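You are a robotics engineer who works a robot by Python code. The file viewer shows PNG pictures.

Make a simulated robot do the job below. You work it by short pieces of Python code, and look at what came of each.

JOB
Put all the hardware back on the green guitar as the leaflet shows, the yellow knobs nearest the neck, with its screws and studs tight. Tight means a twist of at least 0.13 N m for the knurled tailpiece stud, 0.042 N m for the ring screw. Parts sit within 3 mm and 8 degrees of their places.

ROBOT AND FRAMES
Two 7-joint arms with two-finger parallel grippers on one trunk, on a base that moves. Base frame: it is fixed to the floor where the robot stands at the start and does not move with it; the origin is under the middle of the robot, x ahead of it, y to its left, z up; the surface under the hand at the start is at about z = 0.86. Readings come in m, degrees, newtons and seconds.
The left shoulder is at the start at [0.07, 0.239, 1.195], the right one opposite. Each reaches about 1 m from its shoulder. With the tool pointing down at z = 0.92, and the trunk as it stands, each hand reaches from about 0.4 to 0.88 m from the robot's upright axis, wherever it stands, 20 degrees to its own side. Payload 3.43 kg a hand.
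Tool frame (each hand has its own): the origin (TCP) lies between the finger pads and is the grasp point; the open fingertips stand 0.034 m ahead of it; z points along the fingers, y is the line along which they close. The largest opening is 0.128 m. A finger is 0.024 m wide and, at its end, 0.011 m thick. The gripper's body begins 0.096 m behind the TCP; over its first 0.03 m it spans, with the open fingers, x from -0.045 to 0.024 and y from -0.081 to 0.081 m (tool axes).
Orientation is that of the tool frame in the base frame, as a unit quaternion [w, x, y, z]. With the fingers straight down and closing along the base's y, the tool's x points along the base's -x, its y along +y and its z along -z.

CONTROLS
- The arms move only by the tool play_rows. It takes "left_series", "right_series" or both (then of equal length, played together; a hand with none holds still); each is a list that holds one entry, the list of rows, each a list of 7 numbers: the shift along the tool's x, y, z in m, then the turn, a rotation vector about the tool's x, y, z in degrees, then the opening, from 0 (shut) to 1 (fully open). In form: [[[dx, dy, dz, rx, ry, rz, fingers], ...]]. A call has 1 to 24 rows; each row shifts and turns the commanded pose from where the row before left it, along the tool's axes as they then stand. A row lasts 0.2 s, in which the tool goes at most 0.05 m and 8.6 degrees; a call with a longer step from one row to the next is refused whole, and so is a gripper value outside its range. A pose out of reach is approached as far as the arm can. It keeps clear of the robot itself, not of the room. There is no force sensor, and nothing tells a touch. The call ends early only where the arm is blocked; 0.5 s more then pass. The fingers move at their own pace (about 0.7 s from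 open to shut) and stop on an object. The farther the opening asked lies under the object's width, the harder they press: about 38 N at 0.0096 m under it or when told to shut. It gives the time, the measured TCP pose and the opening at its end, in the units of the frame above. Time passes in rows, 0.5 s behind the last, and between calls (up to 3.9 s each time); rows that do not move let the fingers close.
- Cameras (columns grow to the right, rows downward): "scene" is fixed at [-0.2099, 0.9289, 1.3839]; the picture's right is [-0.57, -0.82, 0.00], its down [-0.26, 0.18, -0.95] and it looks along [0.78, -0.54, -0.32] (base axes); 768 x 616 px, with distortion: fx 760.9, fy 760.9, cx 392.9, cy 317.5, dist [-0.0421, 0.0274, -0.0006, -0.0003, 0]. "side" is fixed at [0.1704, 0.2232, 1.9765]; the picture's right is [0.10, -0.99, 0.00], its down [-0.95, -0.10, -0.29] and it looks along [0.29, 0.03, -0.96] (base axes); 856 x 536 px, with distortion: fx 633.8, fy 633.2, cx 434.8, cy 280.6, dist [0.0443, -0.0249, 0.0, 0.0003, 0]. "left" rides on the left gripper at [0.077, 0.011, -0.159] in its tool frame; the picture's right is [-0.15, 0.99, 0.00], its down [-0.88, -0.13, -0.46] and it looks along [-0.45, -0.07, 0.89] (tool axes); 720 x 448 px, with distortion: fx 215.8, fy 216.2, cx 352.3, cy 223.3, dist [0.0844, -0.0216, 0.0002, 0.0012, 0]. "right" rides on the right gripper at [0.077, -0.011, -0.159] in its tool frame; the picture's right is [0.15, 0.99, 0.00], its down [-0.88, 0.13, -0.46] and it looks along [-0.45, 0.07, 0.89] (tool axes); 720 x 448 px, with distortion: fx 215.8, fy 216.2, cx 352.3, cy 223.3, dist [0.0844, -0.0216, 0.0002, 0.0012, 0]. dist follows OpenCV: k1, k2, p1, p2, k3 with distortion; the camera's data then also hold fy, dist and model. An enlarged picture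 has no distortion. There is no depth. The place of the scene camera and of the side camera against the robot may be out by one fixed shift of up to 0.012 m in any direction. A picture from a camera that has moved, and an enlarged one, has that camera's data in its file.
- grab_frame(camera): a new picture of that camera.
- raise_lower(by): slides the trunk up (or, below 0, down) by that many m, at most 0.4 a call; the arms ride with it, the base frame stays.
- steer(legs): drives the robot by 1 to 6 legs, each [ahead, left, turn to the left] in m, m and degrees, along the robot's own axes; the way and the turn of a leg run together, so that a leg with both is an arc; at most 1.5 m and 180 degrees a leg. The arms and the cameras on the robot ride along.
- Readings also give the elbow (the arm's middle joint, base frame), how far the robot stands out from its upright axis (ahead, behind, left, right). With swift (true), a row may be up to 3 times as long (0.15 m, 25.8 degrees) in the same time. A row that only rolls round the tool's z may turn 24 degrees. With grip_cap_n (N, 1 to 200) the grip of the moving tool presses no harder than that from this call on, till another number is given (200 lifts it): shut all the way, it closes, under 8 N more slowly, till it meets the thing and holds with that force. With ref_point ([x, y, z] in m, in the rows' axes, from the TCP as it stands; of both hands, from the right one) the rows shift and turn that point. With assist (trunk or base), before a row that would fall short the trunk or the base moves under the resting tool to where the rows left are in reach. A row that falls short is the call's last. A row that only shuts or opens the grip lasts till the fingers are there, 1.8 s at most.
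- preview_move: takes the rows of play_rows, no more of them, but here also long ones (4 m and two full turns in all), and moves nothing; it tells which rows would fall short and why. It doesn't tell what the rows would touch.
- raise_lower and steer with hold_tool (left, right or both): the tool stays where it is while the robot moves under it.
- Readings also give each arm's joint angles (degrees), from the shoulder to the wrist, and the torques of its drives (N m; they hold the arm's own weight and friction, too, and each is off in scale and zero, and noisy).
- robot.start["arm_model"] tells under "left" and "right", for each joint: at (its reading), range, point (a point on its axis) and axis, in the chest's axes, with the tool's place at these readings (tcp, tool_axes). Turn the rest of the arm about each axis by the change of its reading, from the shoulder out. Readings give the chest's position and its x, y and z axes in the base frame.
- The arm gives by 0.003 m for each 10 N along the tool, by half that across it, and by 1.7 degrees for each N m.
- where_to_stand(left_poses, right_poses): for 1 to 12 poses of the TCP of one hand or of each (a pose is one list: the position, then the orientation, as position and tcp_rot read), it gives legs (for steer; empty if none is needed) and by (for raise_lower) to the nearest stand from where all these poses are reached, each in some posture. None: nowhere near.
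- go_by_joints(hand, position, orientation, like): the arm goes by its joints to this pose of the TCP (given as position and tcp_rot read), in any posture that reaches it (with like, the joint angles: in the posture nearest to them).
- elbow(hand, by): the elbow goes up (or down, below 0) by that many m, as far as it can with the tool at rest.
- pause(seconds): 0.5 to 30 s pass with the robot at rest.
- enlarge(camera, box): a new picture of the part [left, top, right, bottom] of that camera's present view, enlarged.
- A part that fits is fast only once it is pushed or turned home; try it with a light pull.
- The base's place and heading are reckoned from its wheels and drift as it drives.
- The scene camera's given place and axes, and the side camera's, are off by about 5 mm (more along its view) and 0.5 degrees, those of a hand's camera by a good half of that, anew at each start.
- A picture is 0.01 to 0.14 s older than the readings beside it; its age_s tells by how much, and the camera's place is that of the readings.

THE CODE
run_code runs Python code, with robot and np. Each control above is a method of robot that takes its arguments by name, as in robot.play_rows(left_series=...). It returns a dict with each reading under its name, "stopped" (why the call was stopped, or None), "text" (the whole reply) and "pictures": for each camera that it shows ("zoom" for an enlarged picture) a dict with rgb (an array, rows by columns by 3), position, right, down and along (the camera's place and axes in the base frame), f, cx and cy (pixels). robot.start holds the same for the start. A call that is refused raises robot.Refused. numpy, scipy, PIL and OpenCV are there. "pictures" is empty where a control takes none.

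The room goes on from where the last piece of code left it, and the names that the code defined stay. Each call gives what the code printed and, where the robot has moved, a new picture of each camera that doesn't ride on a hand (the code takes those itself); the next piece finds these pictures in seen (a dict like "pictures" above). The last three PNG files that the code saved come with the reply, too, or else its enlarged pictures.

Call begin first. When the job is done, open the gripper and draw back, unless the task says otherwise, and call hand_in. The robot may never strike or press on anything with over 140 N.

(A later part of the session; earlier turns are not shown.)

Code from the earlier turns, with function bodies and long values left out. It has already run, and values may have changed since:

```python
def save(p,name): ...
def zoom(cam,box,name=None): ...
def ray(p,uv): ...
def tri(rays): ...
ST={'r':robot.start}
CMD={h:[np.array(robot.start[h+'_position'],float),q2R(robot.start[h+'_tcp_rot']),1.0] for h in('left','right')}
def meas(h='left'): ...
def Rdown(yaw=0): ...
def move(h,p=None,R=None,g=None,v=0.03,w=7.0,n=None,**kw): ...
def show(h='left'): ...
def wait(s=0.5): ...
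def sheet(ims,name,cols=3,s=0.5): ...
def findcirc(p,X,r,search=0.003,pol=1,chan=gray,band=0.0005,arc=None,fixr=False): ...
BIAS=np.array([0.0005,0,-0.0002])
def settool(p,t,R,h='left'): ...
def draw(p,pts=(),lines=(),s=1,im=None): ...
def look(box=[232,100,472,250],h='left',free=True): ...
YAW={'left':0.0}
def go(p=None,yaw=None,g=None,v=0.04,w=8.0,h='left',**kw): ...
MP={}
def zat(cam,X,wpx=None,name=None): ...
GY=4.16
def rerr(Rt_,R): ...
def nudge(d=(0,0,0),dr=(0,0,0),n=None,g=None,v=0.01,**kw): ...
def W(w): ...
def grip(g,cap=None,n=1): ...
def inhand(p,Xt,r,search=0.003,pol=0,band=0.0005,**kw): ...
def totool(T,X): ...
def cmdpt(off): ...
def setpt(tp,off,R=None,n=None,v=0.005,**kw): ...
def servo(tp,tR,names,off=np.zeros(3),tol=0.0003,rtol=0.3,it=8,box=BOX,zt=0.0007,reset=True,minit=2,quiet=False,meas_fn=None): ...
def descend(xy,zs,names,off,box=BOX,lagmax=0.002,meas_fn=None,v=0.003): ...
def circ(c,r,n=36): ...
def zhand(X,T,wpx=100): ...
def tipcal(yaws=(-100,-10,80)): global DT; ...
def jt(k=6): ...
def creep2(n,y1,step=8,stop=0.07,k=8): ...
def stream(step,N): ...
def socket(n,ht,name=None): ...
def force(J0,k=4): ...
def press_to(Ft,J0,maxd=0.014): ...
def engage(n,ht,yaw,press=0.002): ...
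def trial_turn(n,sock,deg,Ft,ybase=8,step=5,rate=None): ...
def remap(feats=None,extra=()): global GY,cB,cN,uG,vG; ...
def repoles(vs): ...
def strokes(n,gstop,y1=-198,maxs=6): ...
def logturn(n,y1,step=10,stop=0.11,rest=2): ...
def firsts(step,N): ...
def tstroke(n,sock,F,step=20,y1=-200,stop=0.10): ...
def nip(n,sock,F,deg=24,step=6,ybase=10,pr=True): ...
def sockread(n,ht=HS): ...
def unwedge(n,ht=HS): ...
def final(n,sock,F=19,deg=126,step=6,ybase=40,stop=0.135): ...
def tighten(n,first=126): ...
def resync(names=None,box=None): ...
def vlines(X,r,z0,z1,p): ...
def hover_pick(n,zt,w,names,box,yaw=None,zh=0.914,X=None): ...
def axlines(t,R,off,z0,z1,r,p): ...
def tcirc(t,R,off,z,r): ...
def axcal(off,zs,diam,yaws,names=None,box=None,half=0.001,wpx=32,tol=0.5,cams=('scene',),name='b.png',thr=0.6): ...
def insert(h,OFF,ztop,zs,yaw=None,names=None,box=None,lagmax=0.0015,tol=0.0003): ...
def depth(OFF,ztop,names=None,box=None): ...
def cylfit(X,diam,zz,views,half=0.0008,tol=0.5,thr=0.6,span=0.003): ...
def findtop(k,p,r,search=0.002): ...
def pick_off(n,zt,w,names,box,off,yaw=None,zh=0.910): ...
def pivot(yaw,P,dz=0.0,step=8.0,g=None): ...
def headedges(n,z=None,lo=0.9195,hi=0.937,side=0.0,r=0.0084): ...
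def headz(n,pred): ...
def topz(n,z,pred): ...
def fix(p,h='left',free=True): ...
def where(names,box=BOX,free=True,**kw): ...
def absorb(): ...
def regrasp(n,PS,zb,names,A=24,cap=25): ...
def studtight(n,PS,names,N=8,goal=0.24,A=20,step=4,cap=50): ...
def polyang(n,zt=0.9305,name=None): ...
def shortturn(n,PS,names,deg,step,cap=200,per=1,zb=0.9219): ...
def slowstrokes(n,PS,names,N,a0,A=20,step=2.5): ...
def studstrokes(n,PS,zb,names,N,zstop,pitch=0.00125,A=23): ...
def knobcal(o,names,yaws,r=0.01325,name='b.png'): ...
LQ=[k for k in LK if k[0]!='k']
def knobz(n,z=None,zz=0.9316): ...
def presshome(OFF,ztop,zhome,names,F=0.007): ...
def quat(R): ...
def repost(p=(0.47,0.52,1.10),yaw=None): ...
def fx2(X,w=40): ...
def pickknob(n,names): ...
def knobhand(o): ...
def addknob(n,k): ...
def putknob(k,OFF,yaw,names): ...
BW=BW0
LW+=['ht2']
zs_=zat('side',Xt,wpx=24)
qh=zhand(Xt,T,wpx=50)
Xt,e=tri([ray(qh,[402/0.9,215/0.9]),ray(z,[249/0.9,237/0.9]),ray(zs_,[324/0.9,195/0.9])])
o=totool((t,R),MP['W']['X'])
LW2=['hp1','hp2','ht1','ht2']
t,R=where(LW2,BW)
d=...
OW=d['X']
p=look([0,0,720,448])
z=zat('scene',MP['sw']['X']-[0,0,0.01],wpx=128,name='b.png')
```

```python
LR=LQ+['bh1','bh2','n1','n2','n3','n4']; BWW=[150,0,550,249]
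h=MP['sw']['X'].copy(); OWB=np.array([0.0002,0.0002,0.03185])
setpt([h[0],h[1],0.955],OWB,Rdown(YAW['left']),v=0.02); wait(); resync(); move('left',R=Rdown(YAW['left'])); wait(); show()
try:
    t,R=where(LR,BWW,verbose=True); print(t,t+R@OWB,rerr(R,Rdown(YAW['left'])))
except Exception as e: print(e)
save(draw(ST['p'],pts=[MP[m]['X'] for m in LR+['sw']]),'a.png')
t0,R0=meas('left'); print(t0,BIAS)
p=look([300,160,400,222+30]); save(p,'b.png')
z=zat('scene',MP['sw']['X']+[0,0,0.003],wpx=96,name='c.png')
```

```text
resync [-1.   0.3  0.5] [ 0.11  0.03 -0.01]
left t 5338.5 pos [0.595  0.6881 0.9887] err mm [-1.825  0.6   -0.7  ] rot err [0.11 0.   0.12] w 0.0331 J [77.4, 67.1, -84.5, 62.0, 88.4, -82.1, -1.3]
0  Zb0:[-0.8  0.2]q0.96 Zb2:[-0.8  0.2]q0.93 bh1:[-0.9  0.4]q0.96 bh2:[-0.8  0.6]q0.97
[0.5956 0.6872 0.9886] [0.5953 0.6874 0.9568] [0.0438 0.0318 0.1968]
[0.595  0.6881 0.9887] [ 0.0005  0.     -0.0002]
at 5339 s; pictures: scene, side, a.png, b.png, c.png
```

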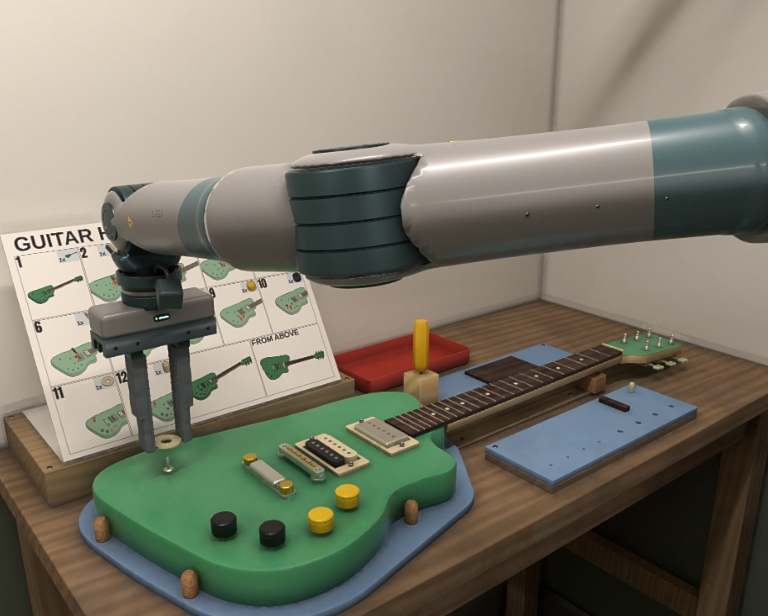

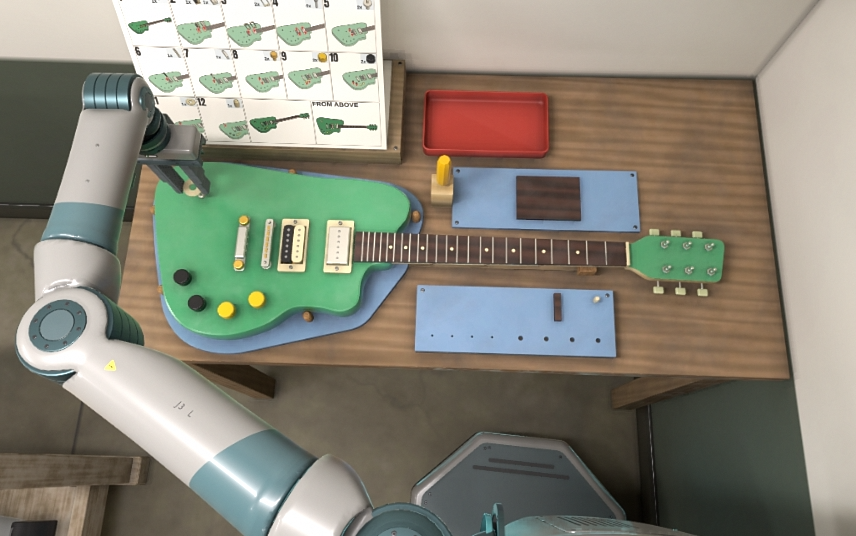

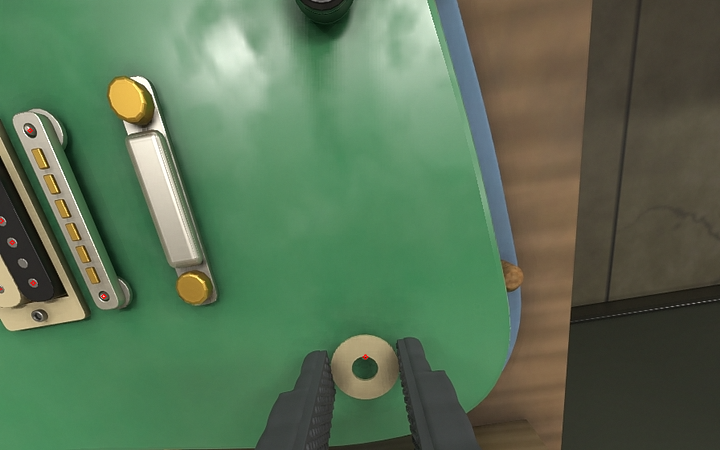

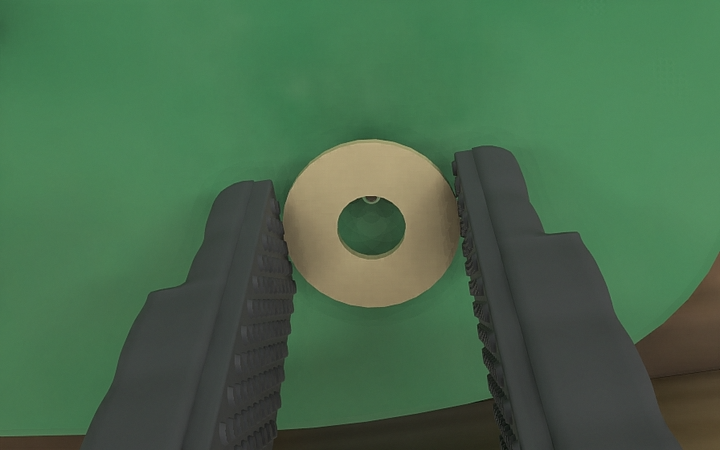

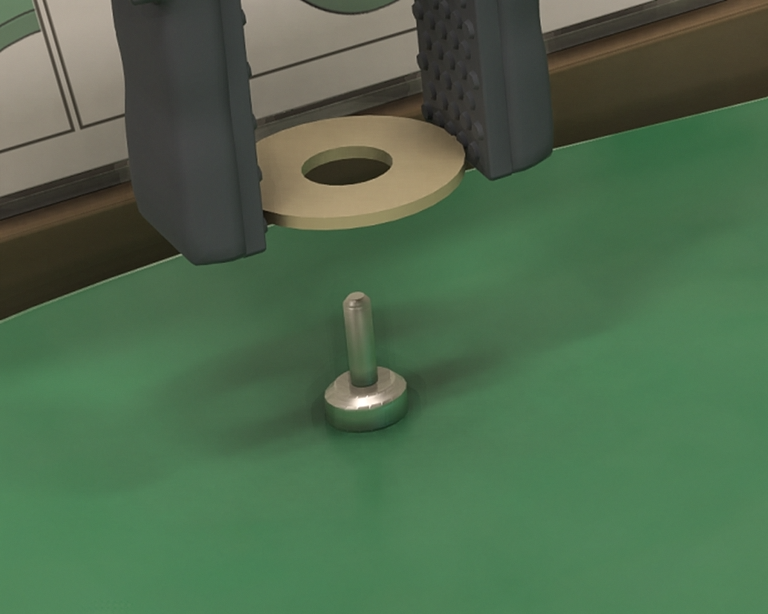

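```python
Rt=Rdown(GY)
t,R=servo([h[0],h[1],0.945],Rt,LR,OWB,box=BWW,minit=3,it=5,tol=0.0005)
t,R,ok=descend(h,[0.938,0.932,0.926],LR,OWB,BWW)
p=look([320,178,380,228]); settool(p,t,R)
print(t+R@OWB)
save(draw(p,pts=[h],lines=[circ(np.r_[h[:2],0.9201],0.0059),circ(h,0.002),tcirc(t,R,OWB,0.02985,0.00655),tcirc(t,R,OWB,0.02985,0.017)]),'b.png')
z=zat('scene',h-[0,0,0.01],wpx=64); save(draw(z,pts=[h],lines=[circ(np.r_[h[:2],0.9201],0.0059),tcirc(t,R,OWB,0.02985,0.00655),tcirc(t,R,OWB,0.02985,0.017)]),'c.png')
```

```text
servo 0 e [  2.28   0.03 -11.79] rot [-0.04 -0.03  0.3 ] b [-1.29 -0.32 -0.76] 4 0.37
  servo 1 e [-0.82  0.1   0.66] rot [-0.04  0.03  0.34] b [-0.48 -0.42 -1.42] 2 0.14
  servo 2 e [-0.48 -1.02  0.3 ] rot [-0.06 -0.05 -0.15] b [-0.4   0.65 -1.38] 2 0.11
  servo 3 e [-0.63  0.09  0.17] rot [-0.01 -0.08 -0.17] b [-0.1  -0.12 -1.35] 2 0.13
  servo 4 e [-0.49 -0.27  0.75] rot [-0.02 -0.08 -0.17] b [-0.08  0.21 -1.97] 2 0.12
  z cmd 0.9380 act 0.9383 dev [-0.53  0.45  0.26] tilt [-0.03  0.13  0.28] w 0.0331 1
  z cmd 0.9320 act 0.9336 dev [-0.39  1.04  1.58] tilt [0.17 0.21 0.16] w 0.0331 1
  z cmd 0.9260 act 0.9278 dev [-0.07  0.44  1.78] tilt [0.05 0.18 0.24] w 0.0331 1
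[0.5975 0.6878 0.9278]
at 5349 s; pictures: scene, side, b.png, c.png
```

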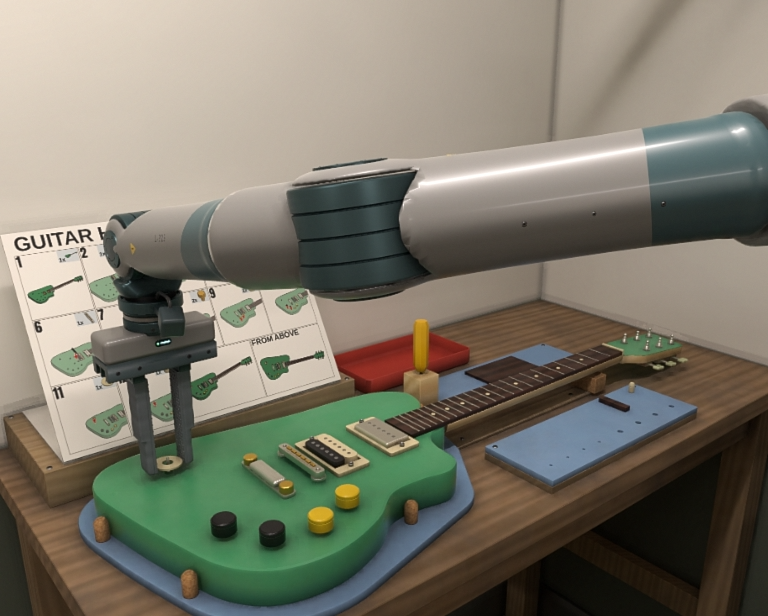

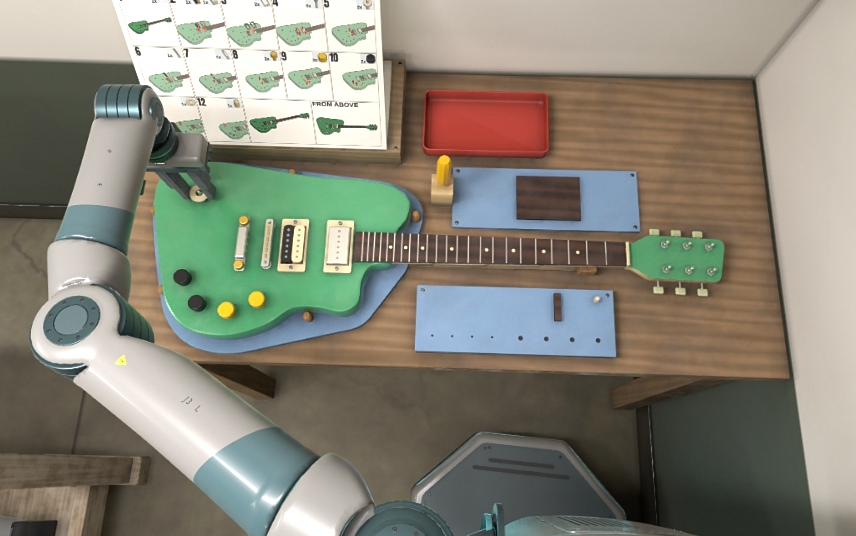

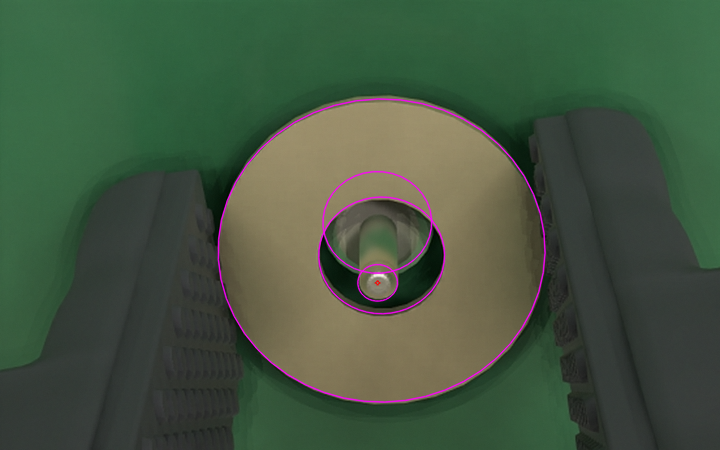

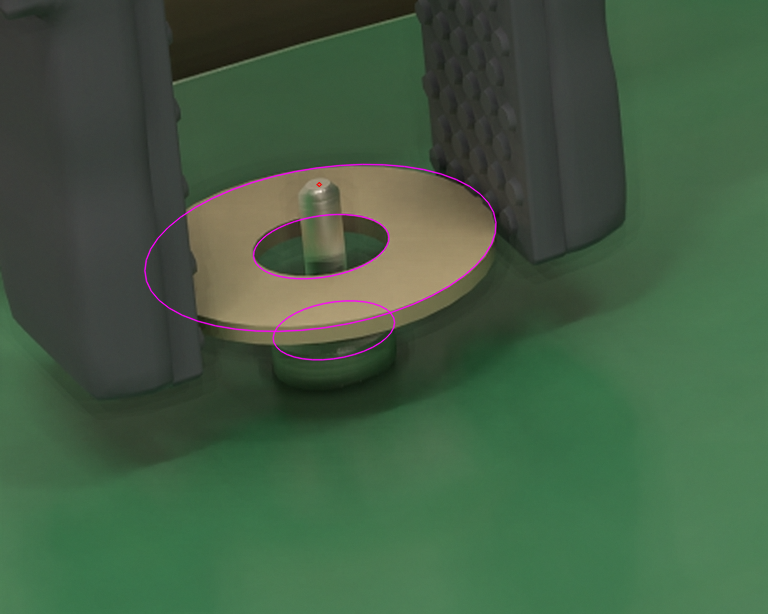

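```python
def rel_to(tp,off,names,box,v=0.003,gain=1.0):
    t,R=where(names,box,free=False); a=t+R@off; d=(np.array(tp)-a)*gain
    setpt(cmdpt(off)+d,off,v=v); wait(0.5)
    t,R=where(names,box,free=False); a=t+R@off; print('  at',a,'dev',((a-tp)*1e3).round(2),'b',((a-cmdpt(off))*1e3).round(2),len(ST['p']['used']),'w',ST['r']['left_gripper_width']); return t,R
t,R=rel_to([h[0],h[1],0.9232],OWB,LR,BWW)
p=look([320,178,380,228]); settool(p,t,R)
save(draw(p,pts=[h],lines=[circ(np.r_[h[:2],0.9201],0.0059),circ(h,0.002),tcirc(t,R,OWB,0.02985,0.00655),tcirc(t,R,OWB,0.02985,0.017)]),'b.png')
z=zat('scene',h-[0,0,0.01],wpx=64); save(draw(z,pts=[h],lines=[circ(np.r_[h[:2],0.9201],0.0059),tcirc(t,R,OWB,0.02985,0.00655),tcirc(t,R,OWB,0.02985,0.017)]),'c.png')
```

```text
at [0.5976 0.6884 0.9232] dev [ 0.03  1.01 -0.  ] b [-0.51  1.45  0.41] 1 w 0.0331
at 5351 s; pictures: scene, side, b.png, c.png
```

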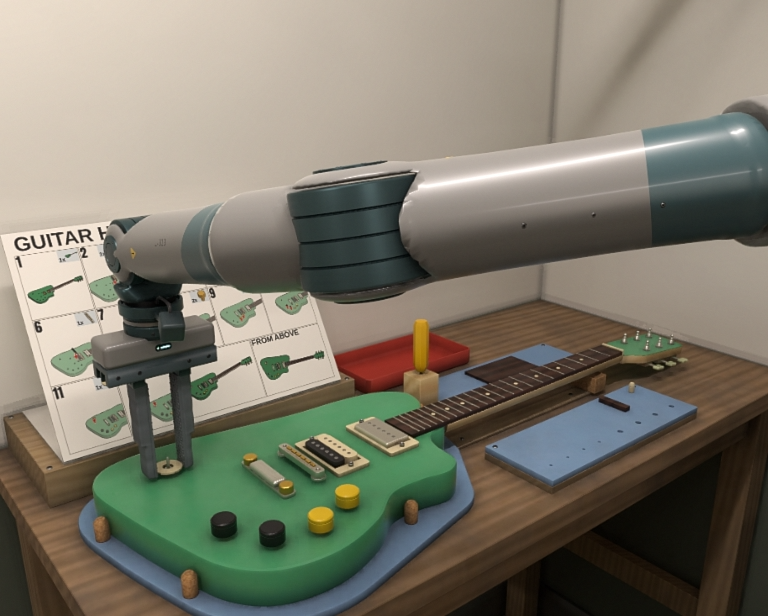

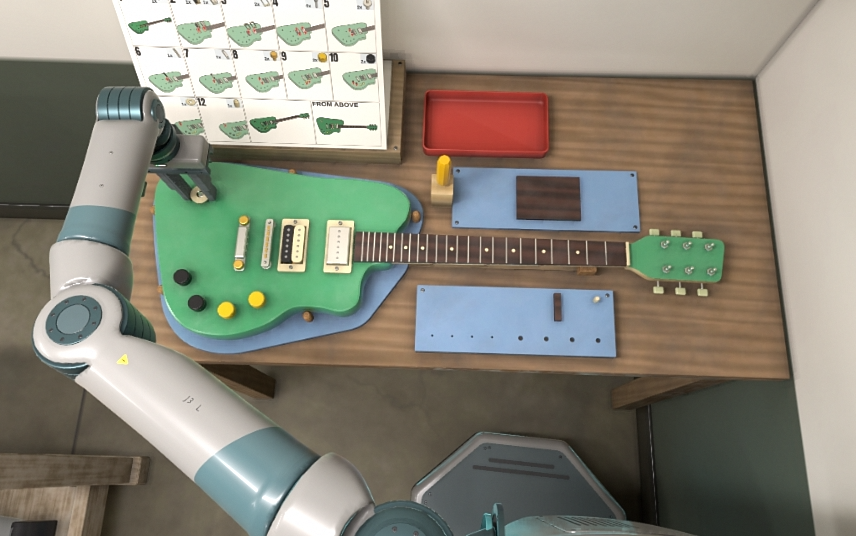

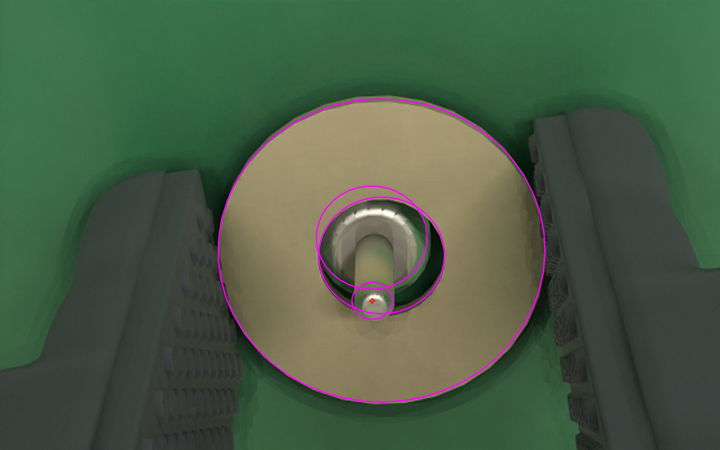

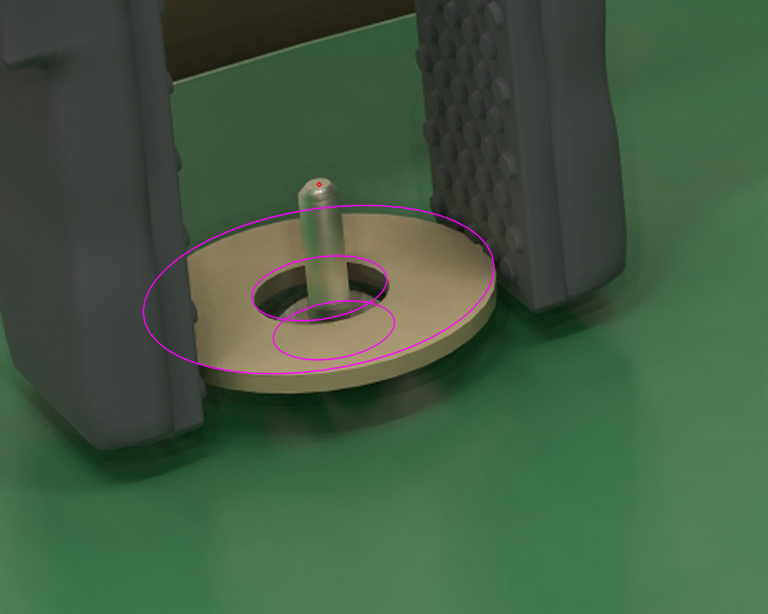

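```python
def wpics():
    t,R=where(LR,BWW,free=False); a=t+R@OWB; print('at',a,'dev',((a-h)[:2]*1e3).round(2),'b',((a-cmdpt(OWB))*1e3).round(2),'w',ST['r']['left_gripper_width'])
    p=look([320,178,380,228]); settool(p,t,R)
    save(draw(p,pts=[h],lines=[circ(np.r_[h[:2],0.9201],0.0059),circ(h,0.002),tcirc(t,R,OWB,0.02985,0.00655),tcirc(t,R,OWB,0.02985,0.017)]),'b.png')
    z=zat('scene',h-[0,0,0.01],wpx=64); save(draw(z,pts=[h],lines=[circ(np.r_[h[:2],0.9201],0.0059),tcirc(t,R,OWB,0.02985,0.00655),tcirc(t,R,OWB,0.02985,0.017)]),'c.png')
nudge([0,-0.0011,0],v=0.003); wait(); nudge([0,0,-0.0015],v=0.002); wait(); wpics()
```

```text
at [0.5971 0.6858 0.9209] dev [-0.5  -1.59] b [-1.04 -0.05 -0.43] w 0.0331
at 5353 s; pictures: scene, side, b.png, c.png
```

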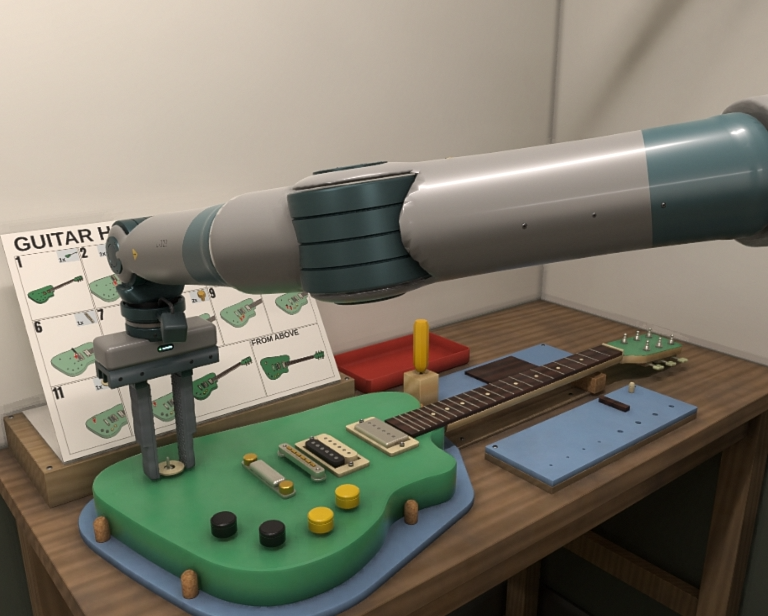

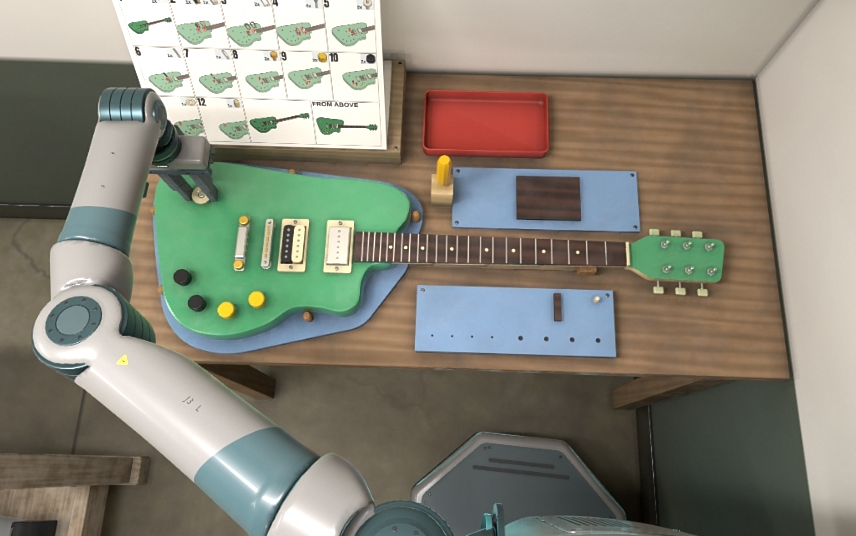

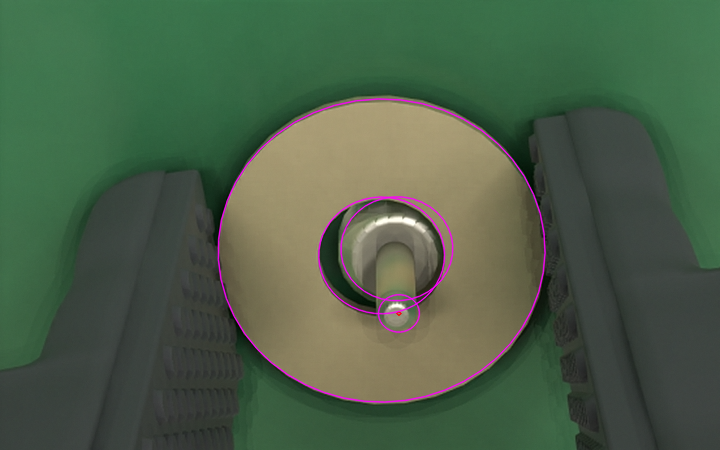

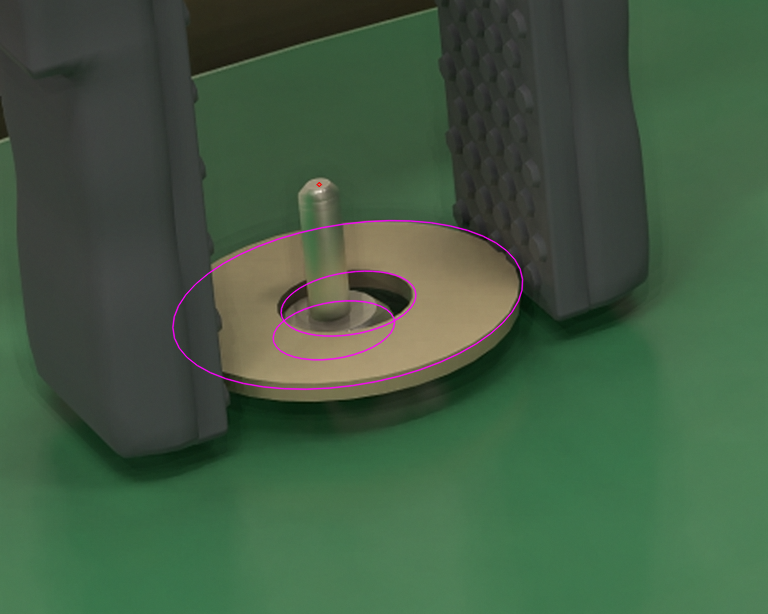

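```python
nudge([0.0002,0.0007,0],v=0.003); wait(); wpics()
```

```text
at [0.5978 0.6862 0.9203] dev [ 0.2  -1.17] b [-0.54 -0.34 -0.98] w 0.0331
at 5354 s; pictures: scene, side, b.png, c.png
```

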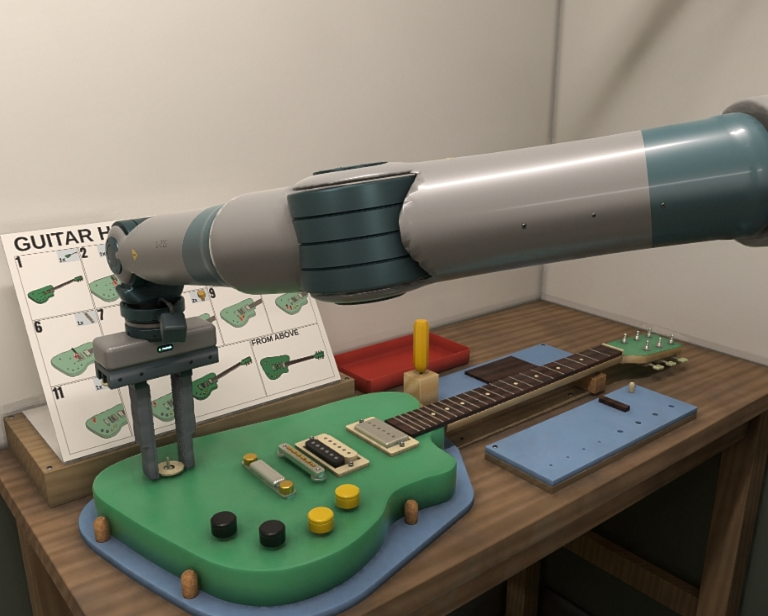

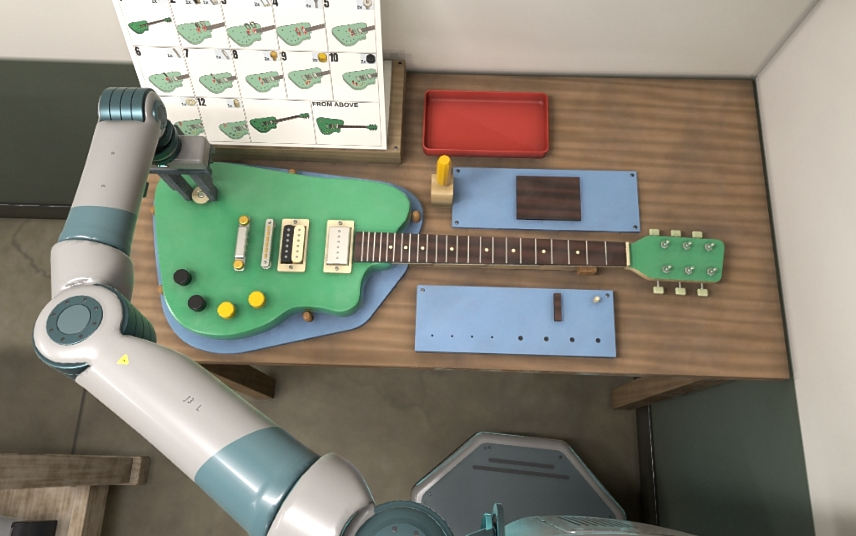

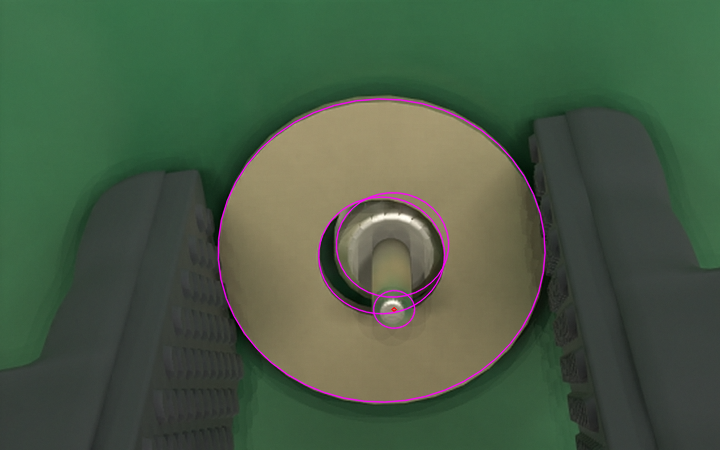

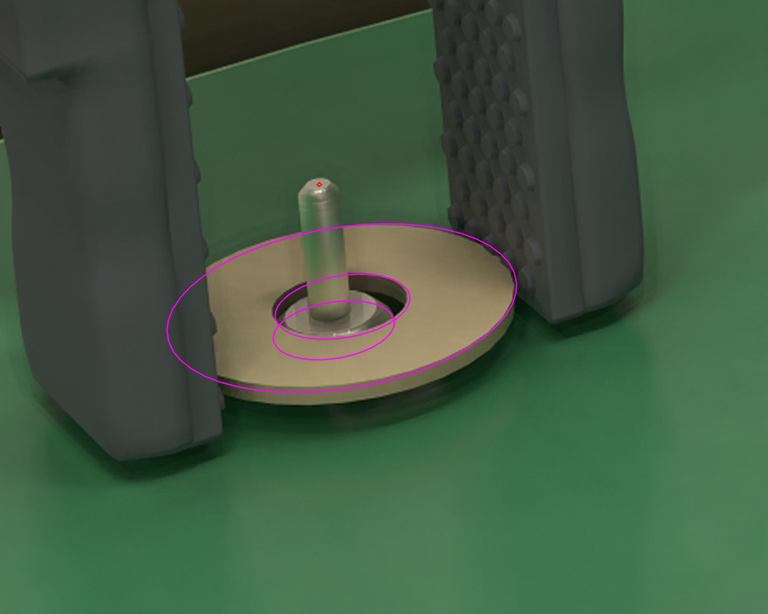

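```python
nudge([0,0.0004,-0.0012],v=0.002); wait(); wpics()
```

```text
at [0.5976 0.6868 0.9193] dev [-0.03 -0.59] b [-0.78 -0.16 -0.77] w 0.0331
at 5355 s; pictures: scene, side, b.png, c.png
```

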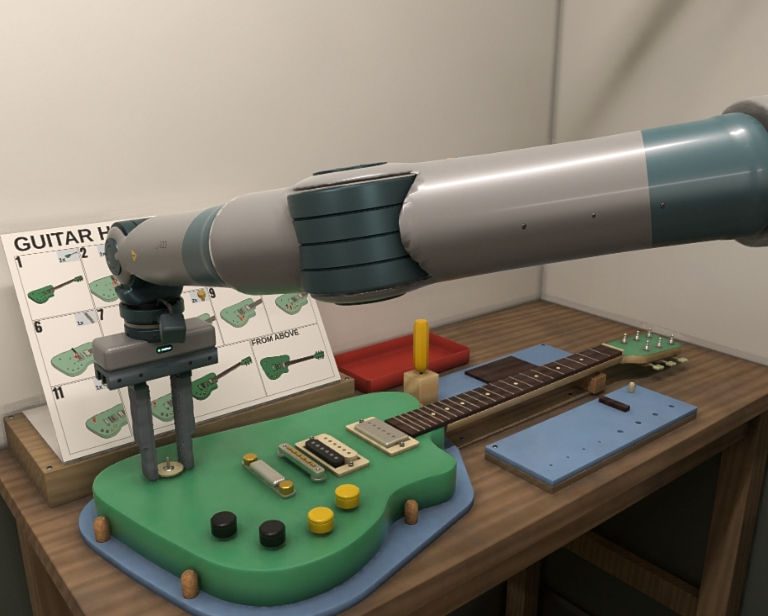

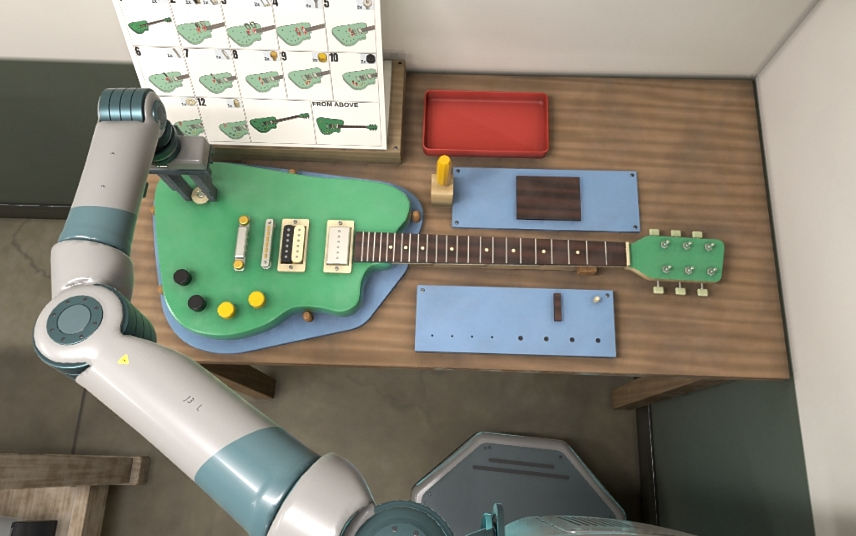

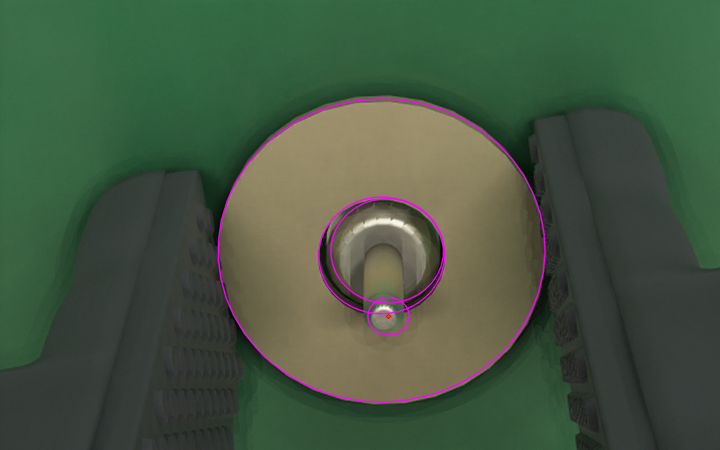

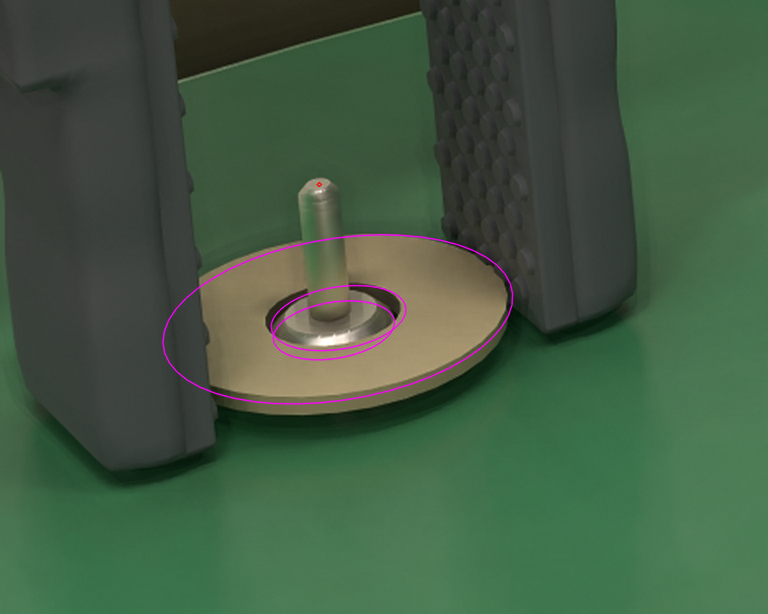

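```python
nudge([0,0,-0.0008],v=0.002); wait()
t,R=where(LR,BWW,free=False); print(t+R@OWB)
print(grip(W(0.042))); wait()
nudge([0,0,0.03],v=0.01); wait()
t,R=where(LR,BWW); print(t,len(ST['p']['used']))
p=zhand(np.r_[h[:2],0.9186],(t,R),wpx=70)
L=[circ(np.r_[h[:2],0.9186],0.017),circ(np.r_[h[:2],0.9186],0.00655),circ(h,0.002)]
save(draw(p,lines=L),'b.png')
z=zat('scene',h-[0,0,0.01],wpx=64); save(draw(z,pts=[h],lines=L[:1]),'c.png')
```

```text
[0.5973 0.6869 0.9185]
0.0423
[0.5982 0.6867 0.9811] 3
at 5359 s; pictures: scene, side, b.png, c.png
```

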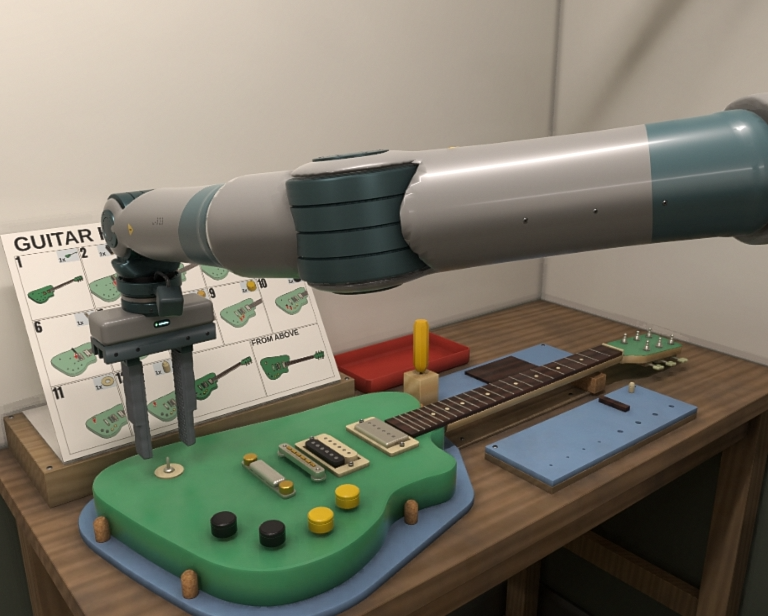

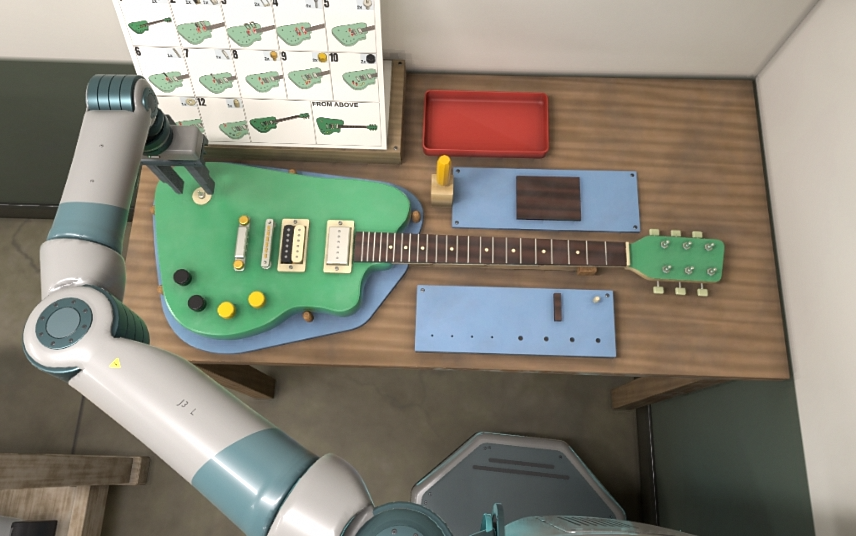

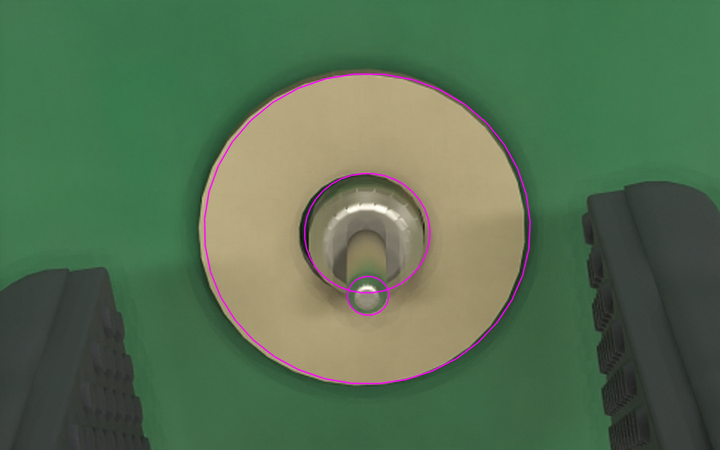

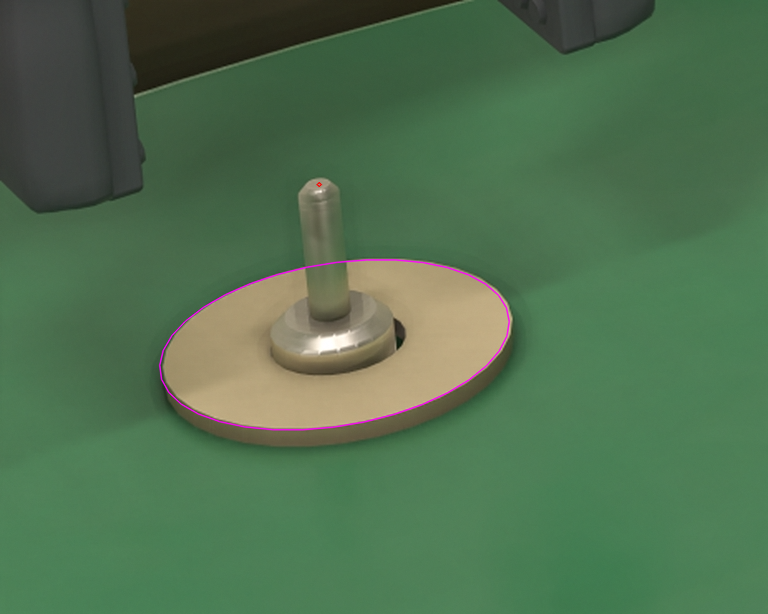

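```python
d=findcirc(p,np.r_[h[:2],0.9186],0.017,0.002,pol=0); print(d)
MP['wa']=dict(X=d['X'],r=d['r'])
V=[]
go(np.r_[CMD['left'][0][:2],0.985],g=W(0.06))
for yw in (GY+60,GY,GY-50,GY-90):
    go(None,yw); wait()
    try:
        t,R=where(LR+['wa'],BWW,verbose=True)
    except Exception as e: print(e); continue
    q=zhand(np.r_[h[:2],0.925],(t,R),wpx=70); V.append(q)
    d=findcirc(q,MP['wa']['X'],0.017,0.002,pol=0); print(yw,d['X'],d['r'],d['q'])
sheet([draw(q,lines=[circ(MP['wa']['X'],0.017),circ(h-[0,0,0.001],0.002),circ(np.r_[h[:2],0.9216],0.002)]) for q in V],'a.png',cols=2,s=1)
```

```text
{'X': array([0.5977, 0.6868, 0.9186]), 'r': np.float64(0.016994737708526914), 'q': np.float64(1.0), 'uv': array([361.513 , 234.4556]), 'st': 17.760372161865234}
0  bh2:[0.1 0.4]q1.00 n4:[0.2 0. ]q1.00 wa:[-0.1  0.3]q0.97
64.15904268023996 [0.5976 0.6873 0.9186] 0.017043280859564983 1.0
0  Zb0:[0.4 0.9]q1.00 bh1:[0.4 1. ]q0.93 bh2:[0.4 1.2]q0.97 wa:[0.2 0.9]q0.99
4.159042680239959 [0.5978 0.687  0.9186] 0.016985192042913395 1.0
0  bh1:[-0.1 -0.1]q0.75 n4:[ 0.2 -0.4]q0.90 wa:[-0.5 -0. ]q1.00
-45.840957319760044 [0.5978 0.6871 0.9186] 0.016989609531783544 1.0
0  n4:[ 0.3 -0.5]q0.93 wa:[-0.3 -0.3]q0.99
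-85.84095731976004 [0.5979 0.6868 0.9186] 0.017026171294045208 1.0
at 5369 s; pictures: scene, side, a.png
```

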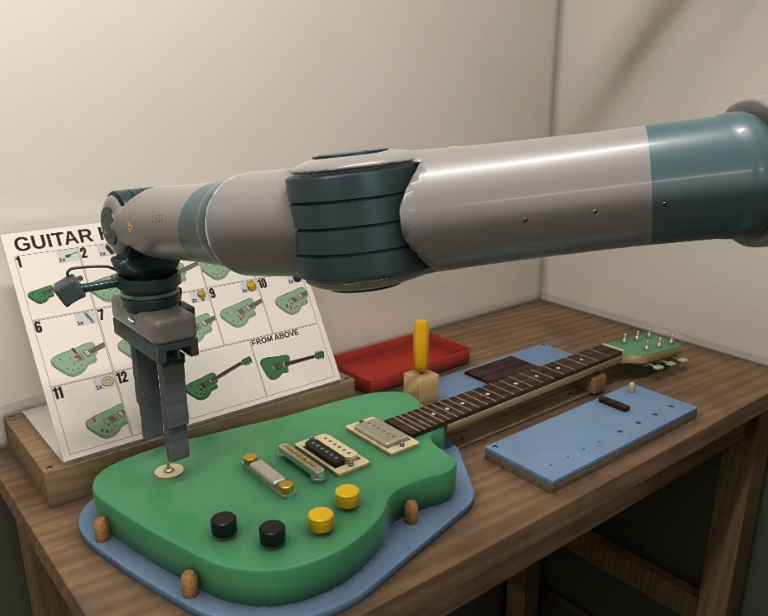

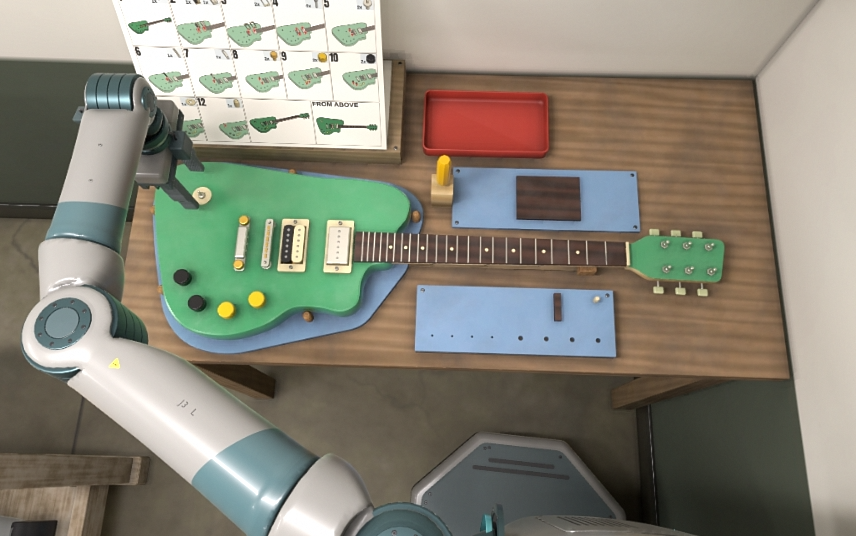

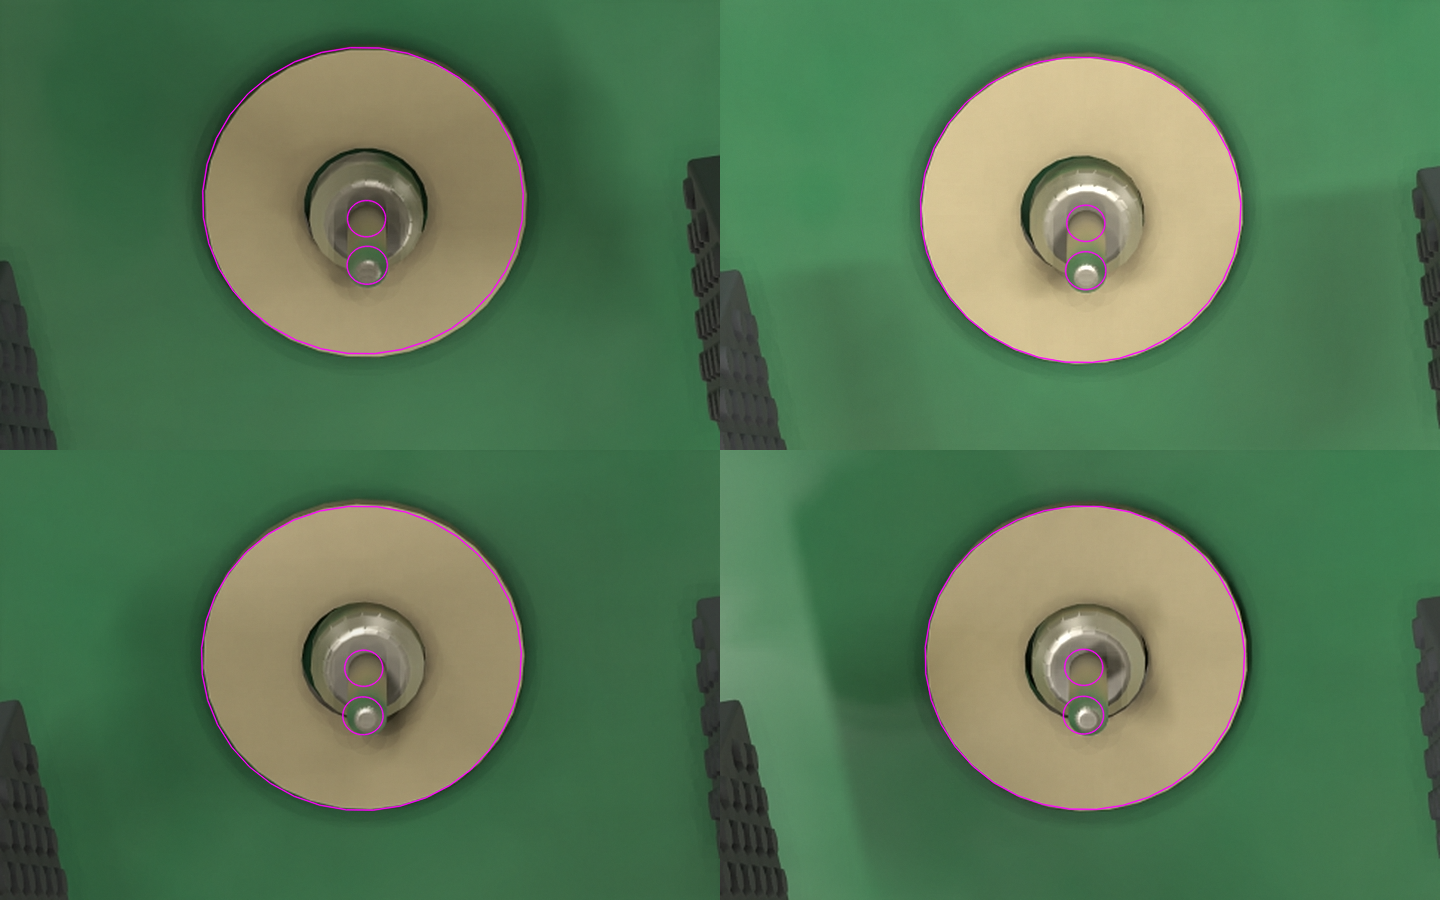

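```python
MP['wa']['X']=np.array([0.5978,0.6870,0.9186])
V2=[]
for q in V:
    d=findcirc(q,MP['wa']['X'],0.017,0.002,pol=0); q2=dict(q); q2['position']=np.array(q['position'])+(MP['wa']['X']-d['X']); V2.append(q2)
for zz in (0.925,0.928,0.934):
    try: print(zz,cylfit(h,0.004,zz,V2,half=0.0008,tol=0.4,span=0.001))
    except Exception as e: print(zz,e)
rs=[]
for q in V2:
    d=findcirc(q,h,0.0012,0.001,pol=0,band=0.0003); print(d and (d['X'],d['r'],d['q']))
    if d: rs.append(ray(q,d['uv']))
print(tri(rs))
repost()
go([0.47,0.25,1.10],GY-45); go([0.47,0.0,1.06],GY); go([0.4847,-0.0347,0.96],g=W(0.03)); wait(); show(); print(ST['r']['left_elbow'])
z=zoom('scene',[45,360,205,470]); save(z,'a.png')
Xt=np.array([0.4847,-0.0347,0.8965])
z=zat('scene',Xt-[0,0,0.006],wpx=32,name='b.png')
t,R=where(LW2,BW,verbose=True); q=zhand(Xt,(t,R),wpx=50); save(draw(q,lines=[circ(Xt,0.003),circ(Xt-[0,0,0.016],0.005)]),'c.png')
```

```text
shift [0.47 0.01] res [-0.07  0.05 -0.03 -0.03] dia [4.  3.8 3.8 4.2]
0.925 [0.5981 0.6874 0.925 ]
  shift [0.42 0.01] res [-0.02  0.01 -0.01 -0.01] dia [4. 4. 4. 4.]
0.928 [0.598  0.6874 0.928 ]
  shift [0.4  0.05] res [-0.01  0.    0.   -0.01] dia [4.  4.  3.9 4. ]
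0.934 [0.598  0.6874 0.934 ]
(array([0.598 , 0.6875, 0.9366]), np.float64(0.001229219435324967), np.float64(0.9583333333333334))
(array([0.5979, 0.6874, 0.9366]), np.float64(0.001217391062855574), np.float64(1.0))
(array([0.5978, 0.6875, 0.9366]), np.float64(0.001086620025822936), np.float64(0.7361111111111112))
(array([0.5979, 0.6875, 0.9366]), np.float64(0.0009618222950713967), np.float64(0.8194444444444444))
(array([0.5979, 0.6875, 0.9366]), [np.float64(6.997580132888898e-05), np.float64(7.439716360630736e-05), np.float64(0.0001168615147367943), np.float64(4.137151857022992e-05)])
left t 5378.6 pos [ 0.4853 -0.0349  0.9622] err mm [ 0.6 -0.2  2.2] rot err [-0.06  0.24  0.26] w 0.0359 J [77.3, 12.8, -93.4, 108.0, 76.3, -87.9, 100.4]
[0.4846, 0.307, 1.2214]
0  hp1:[-0.5  0.4]q0.99 hp2:[-0.5  0.3]q1.00 ht1:[-0.4  0.3]q1.00 ht2:[-0.3  0.1]q1.00
at 5379 s; pictures: scene, side, a.png, b.png, c.png
```

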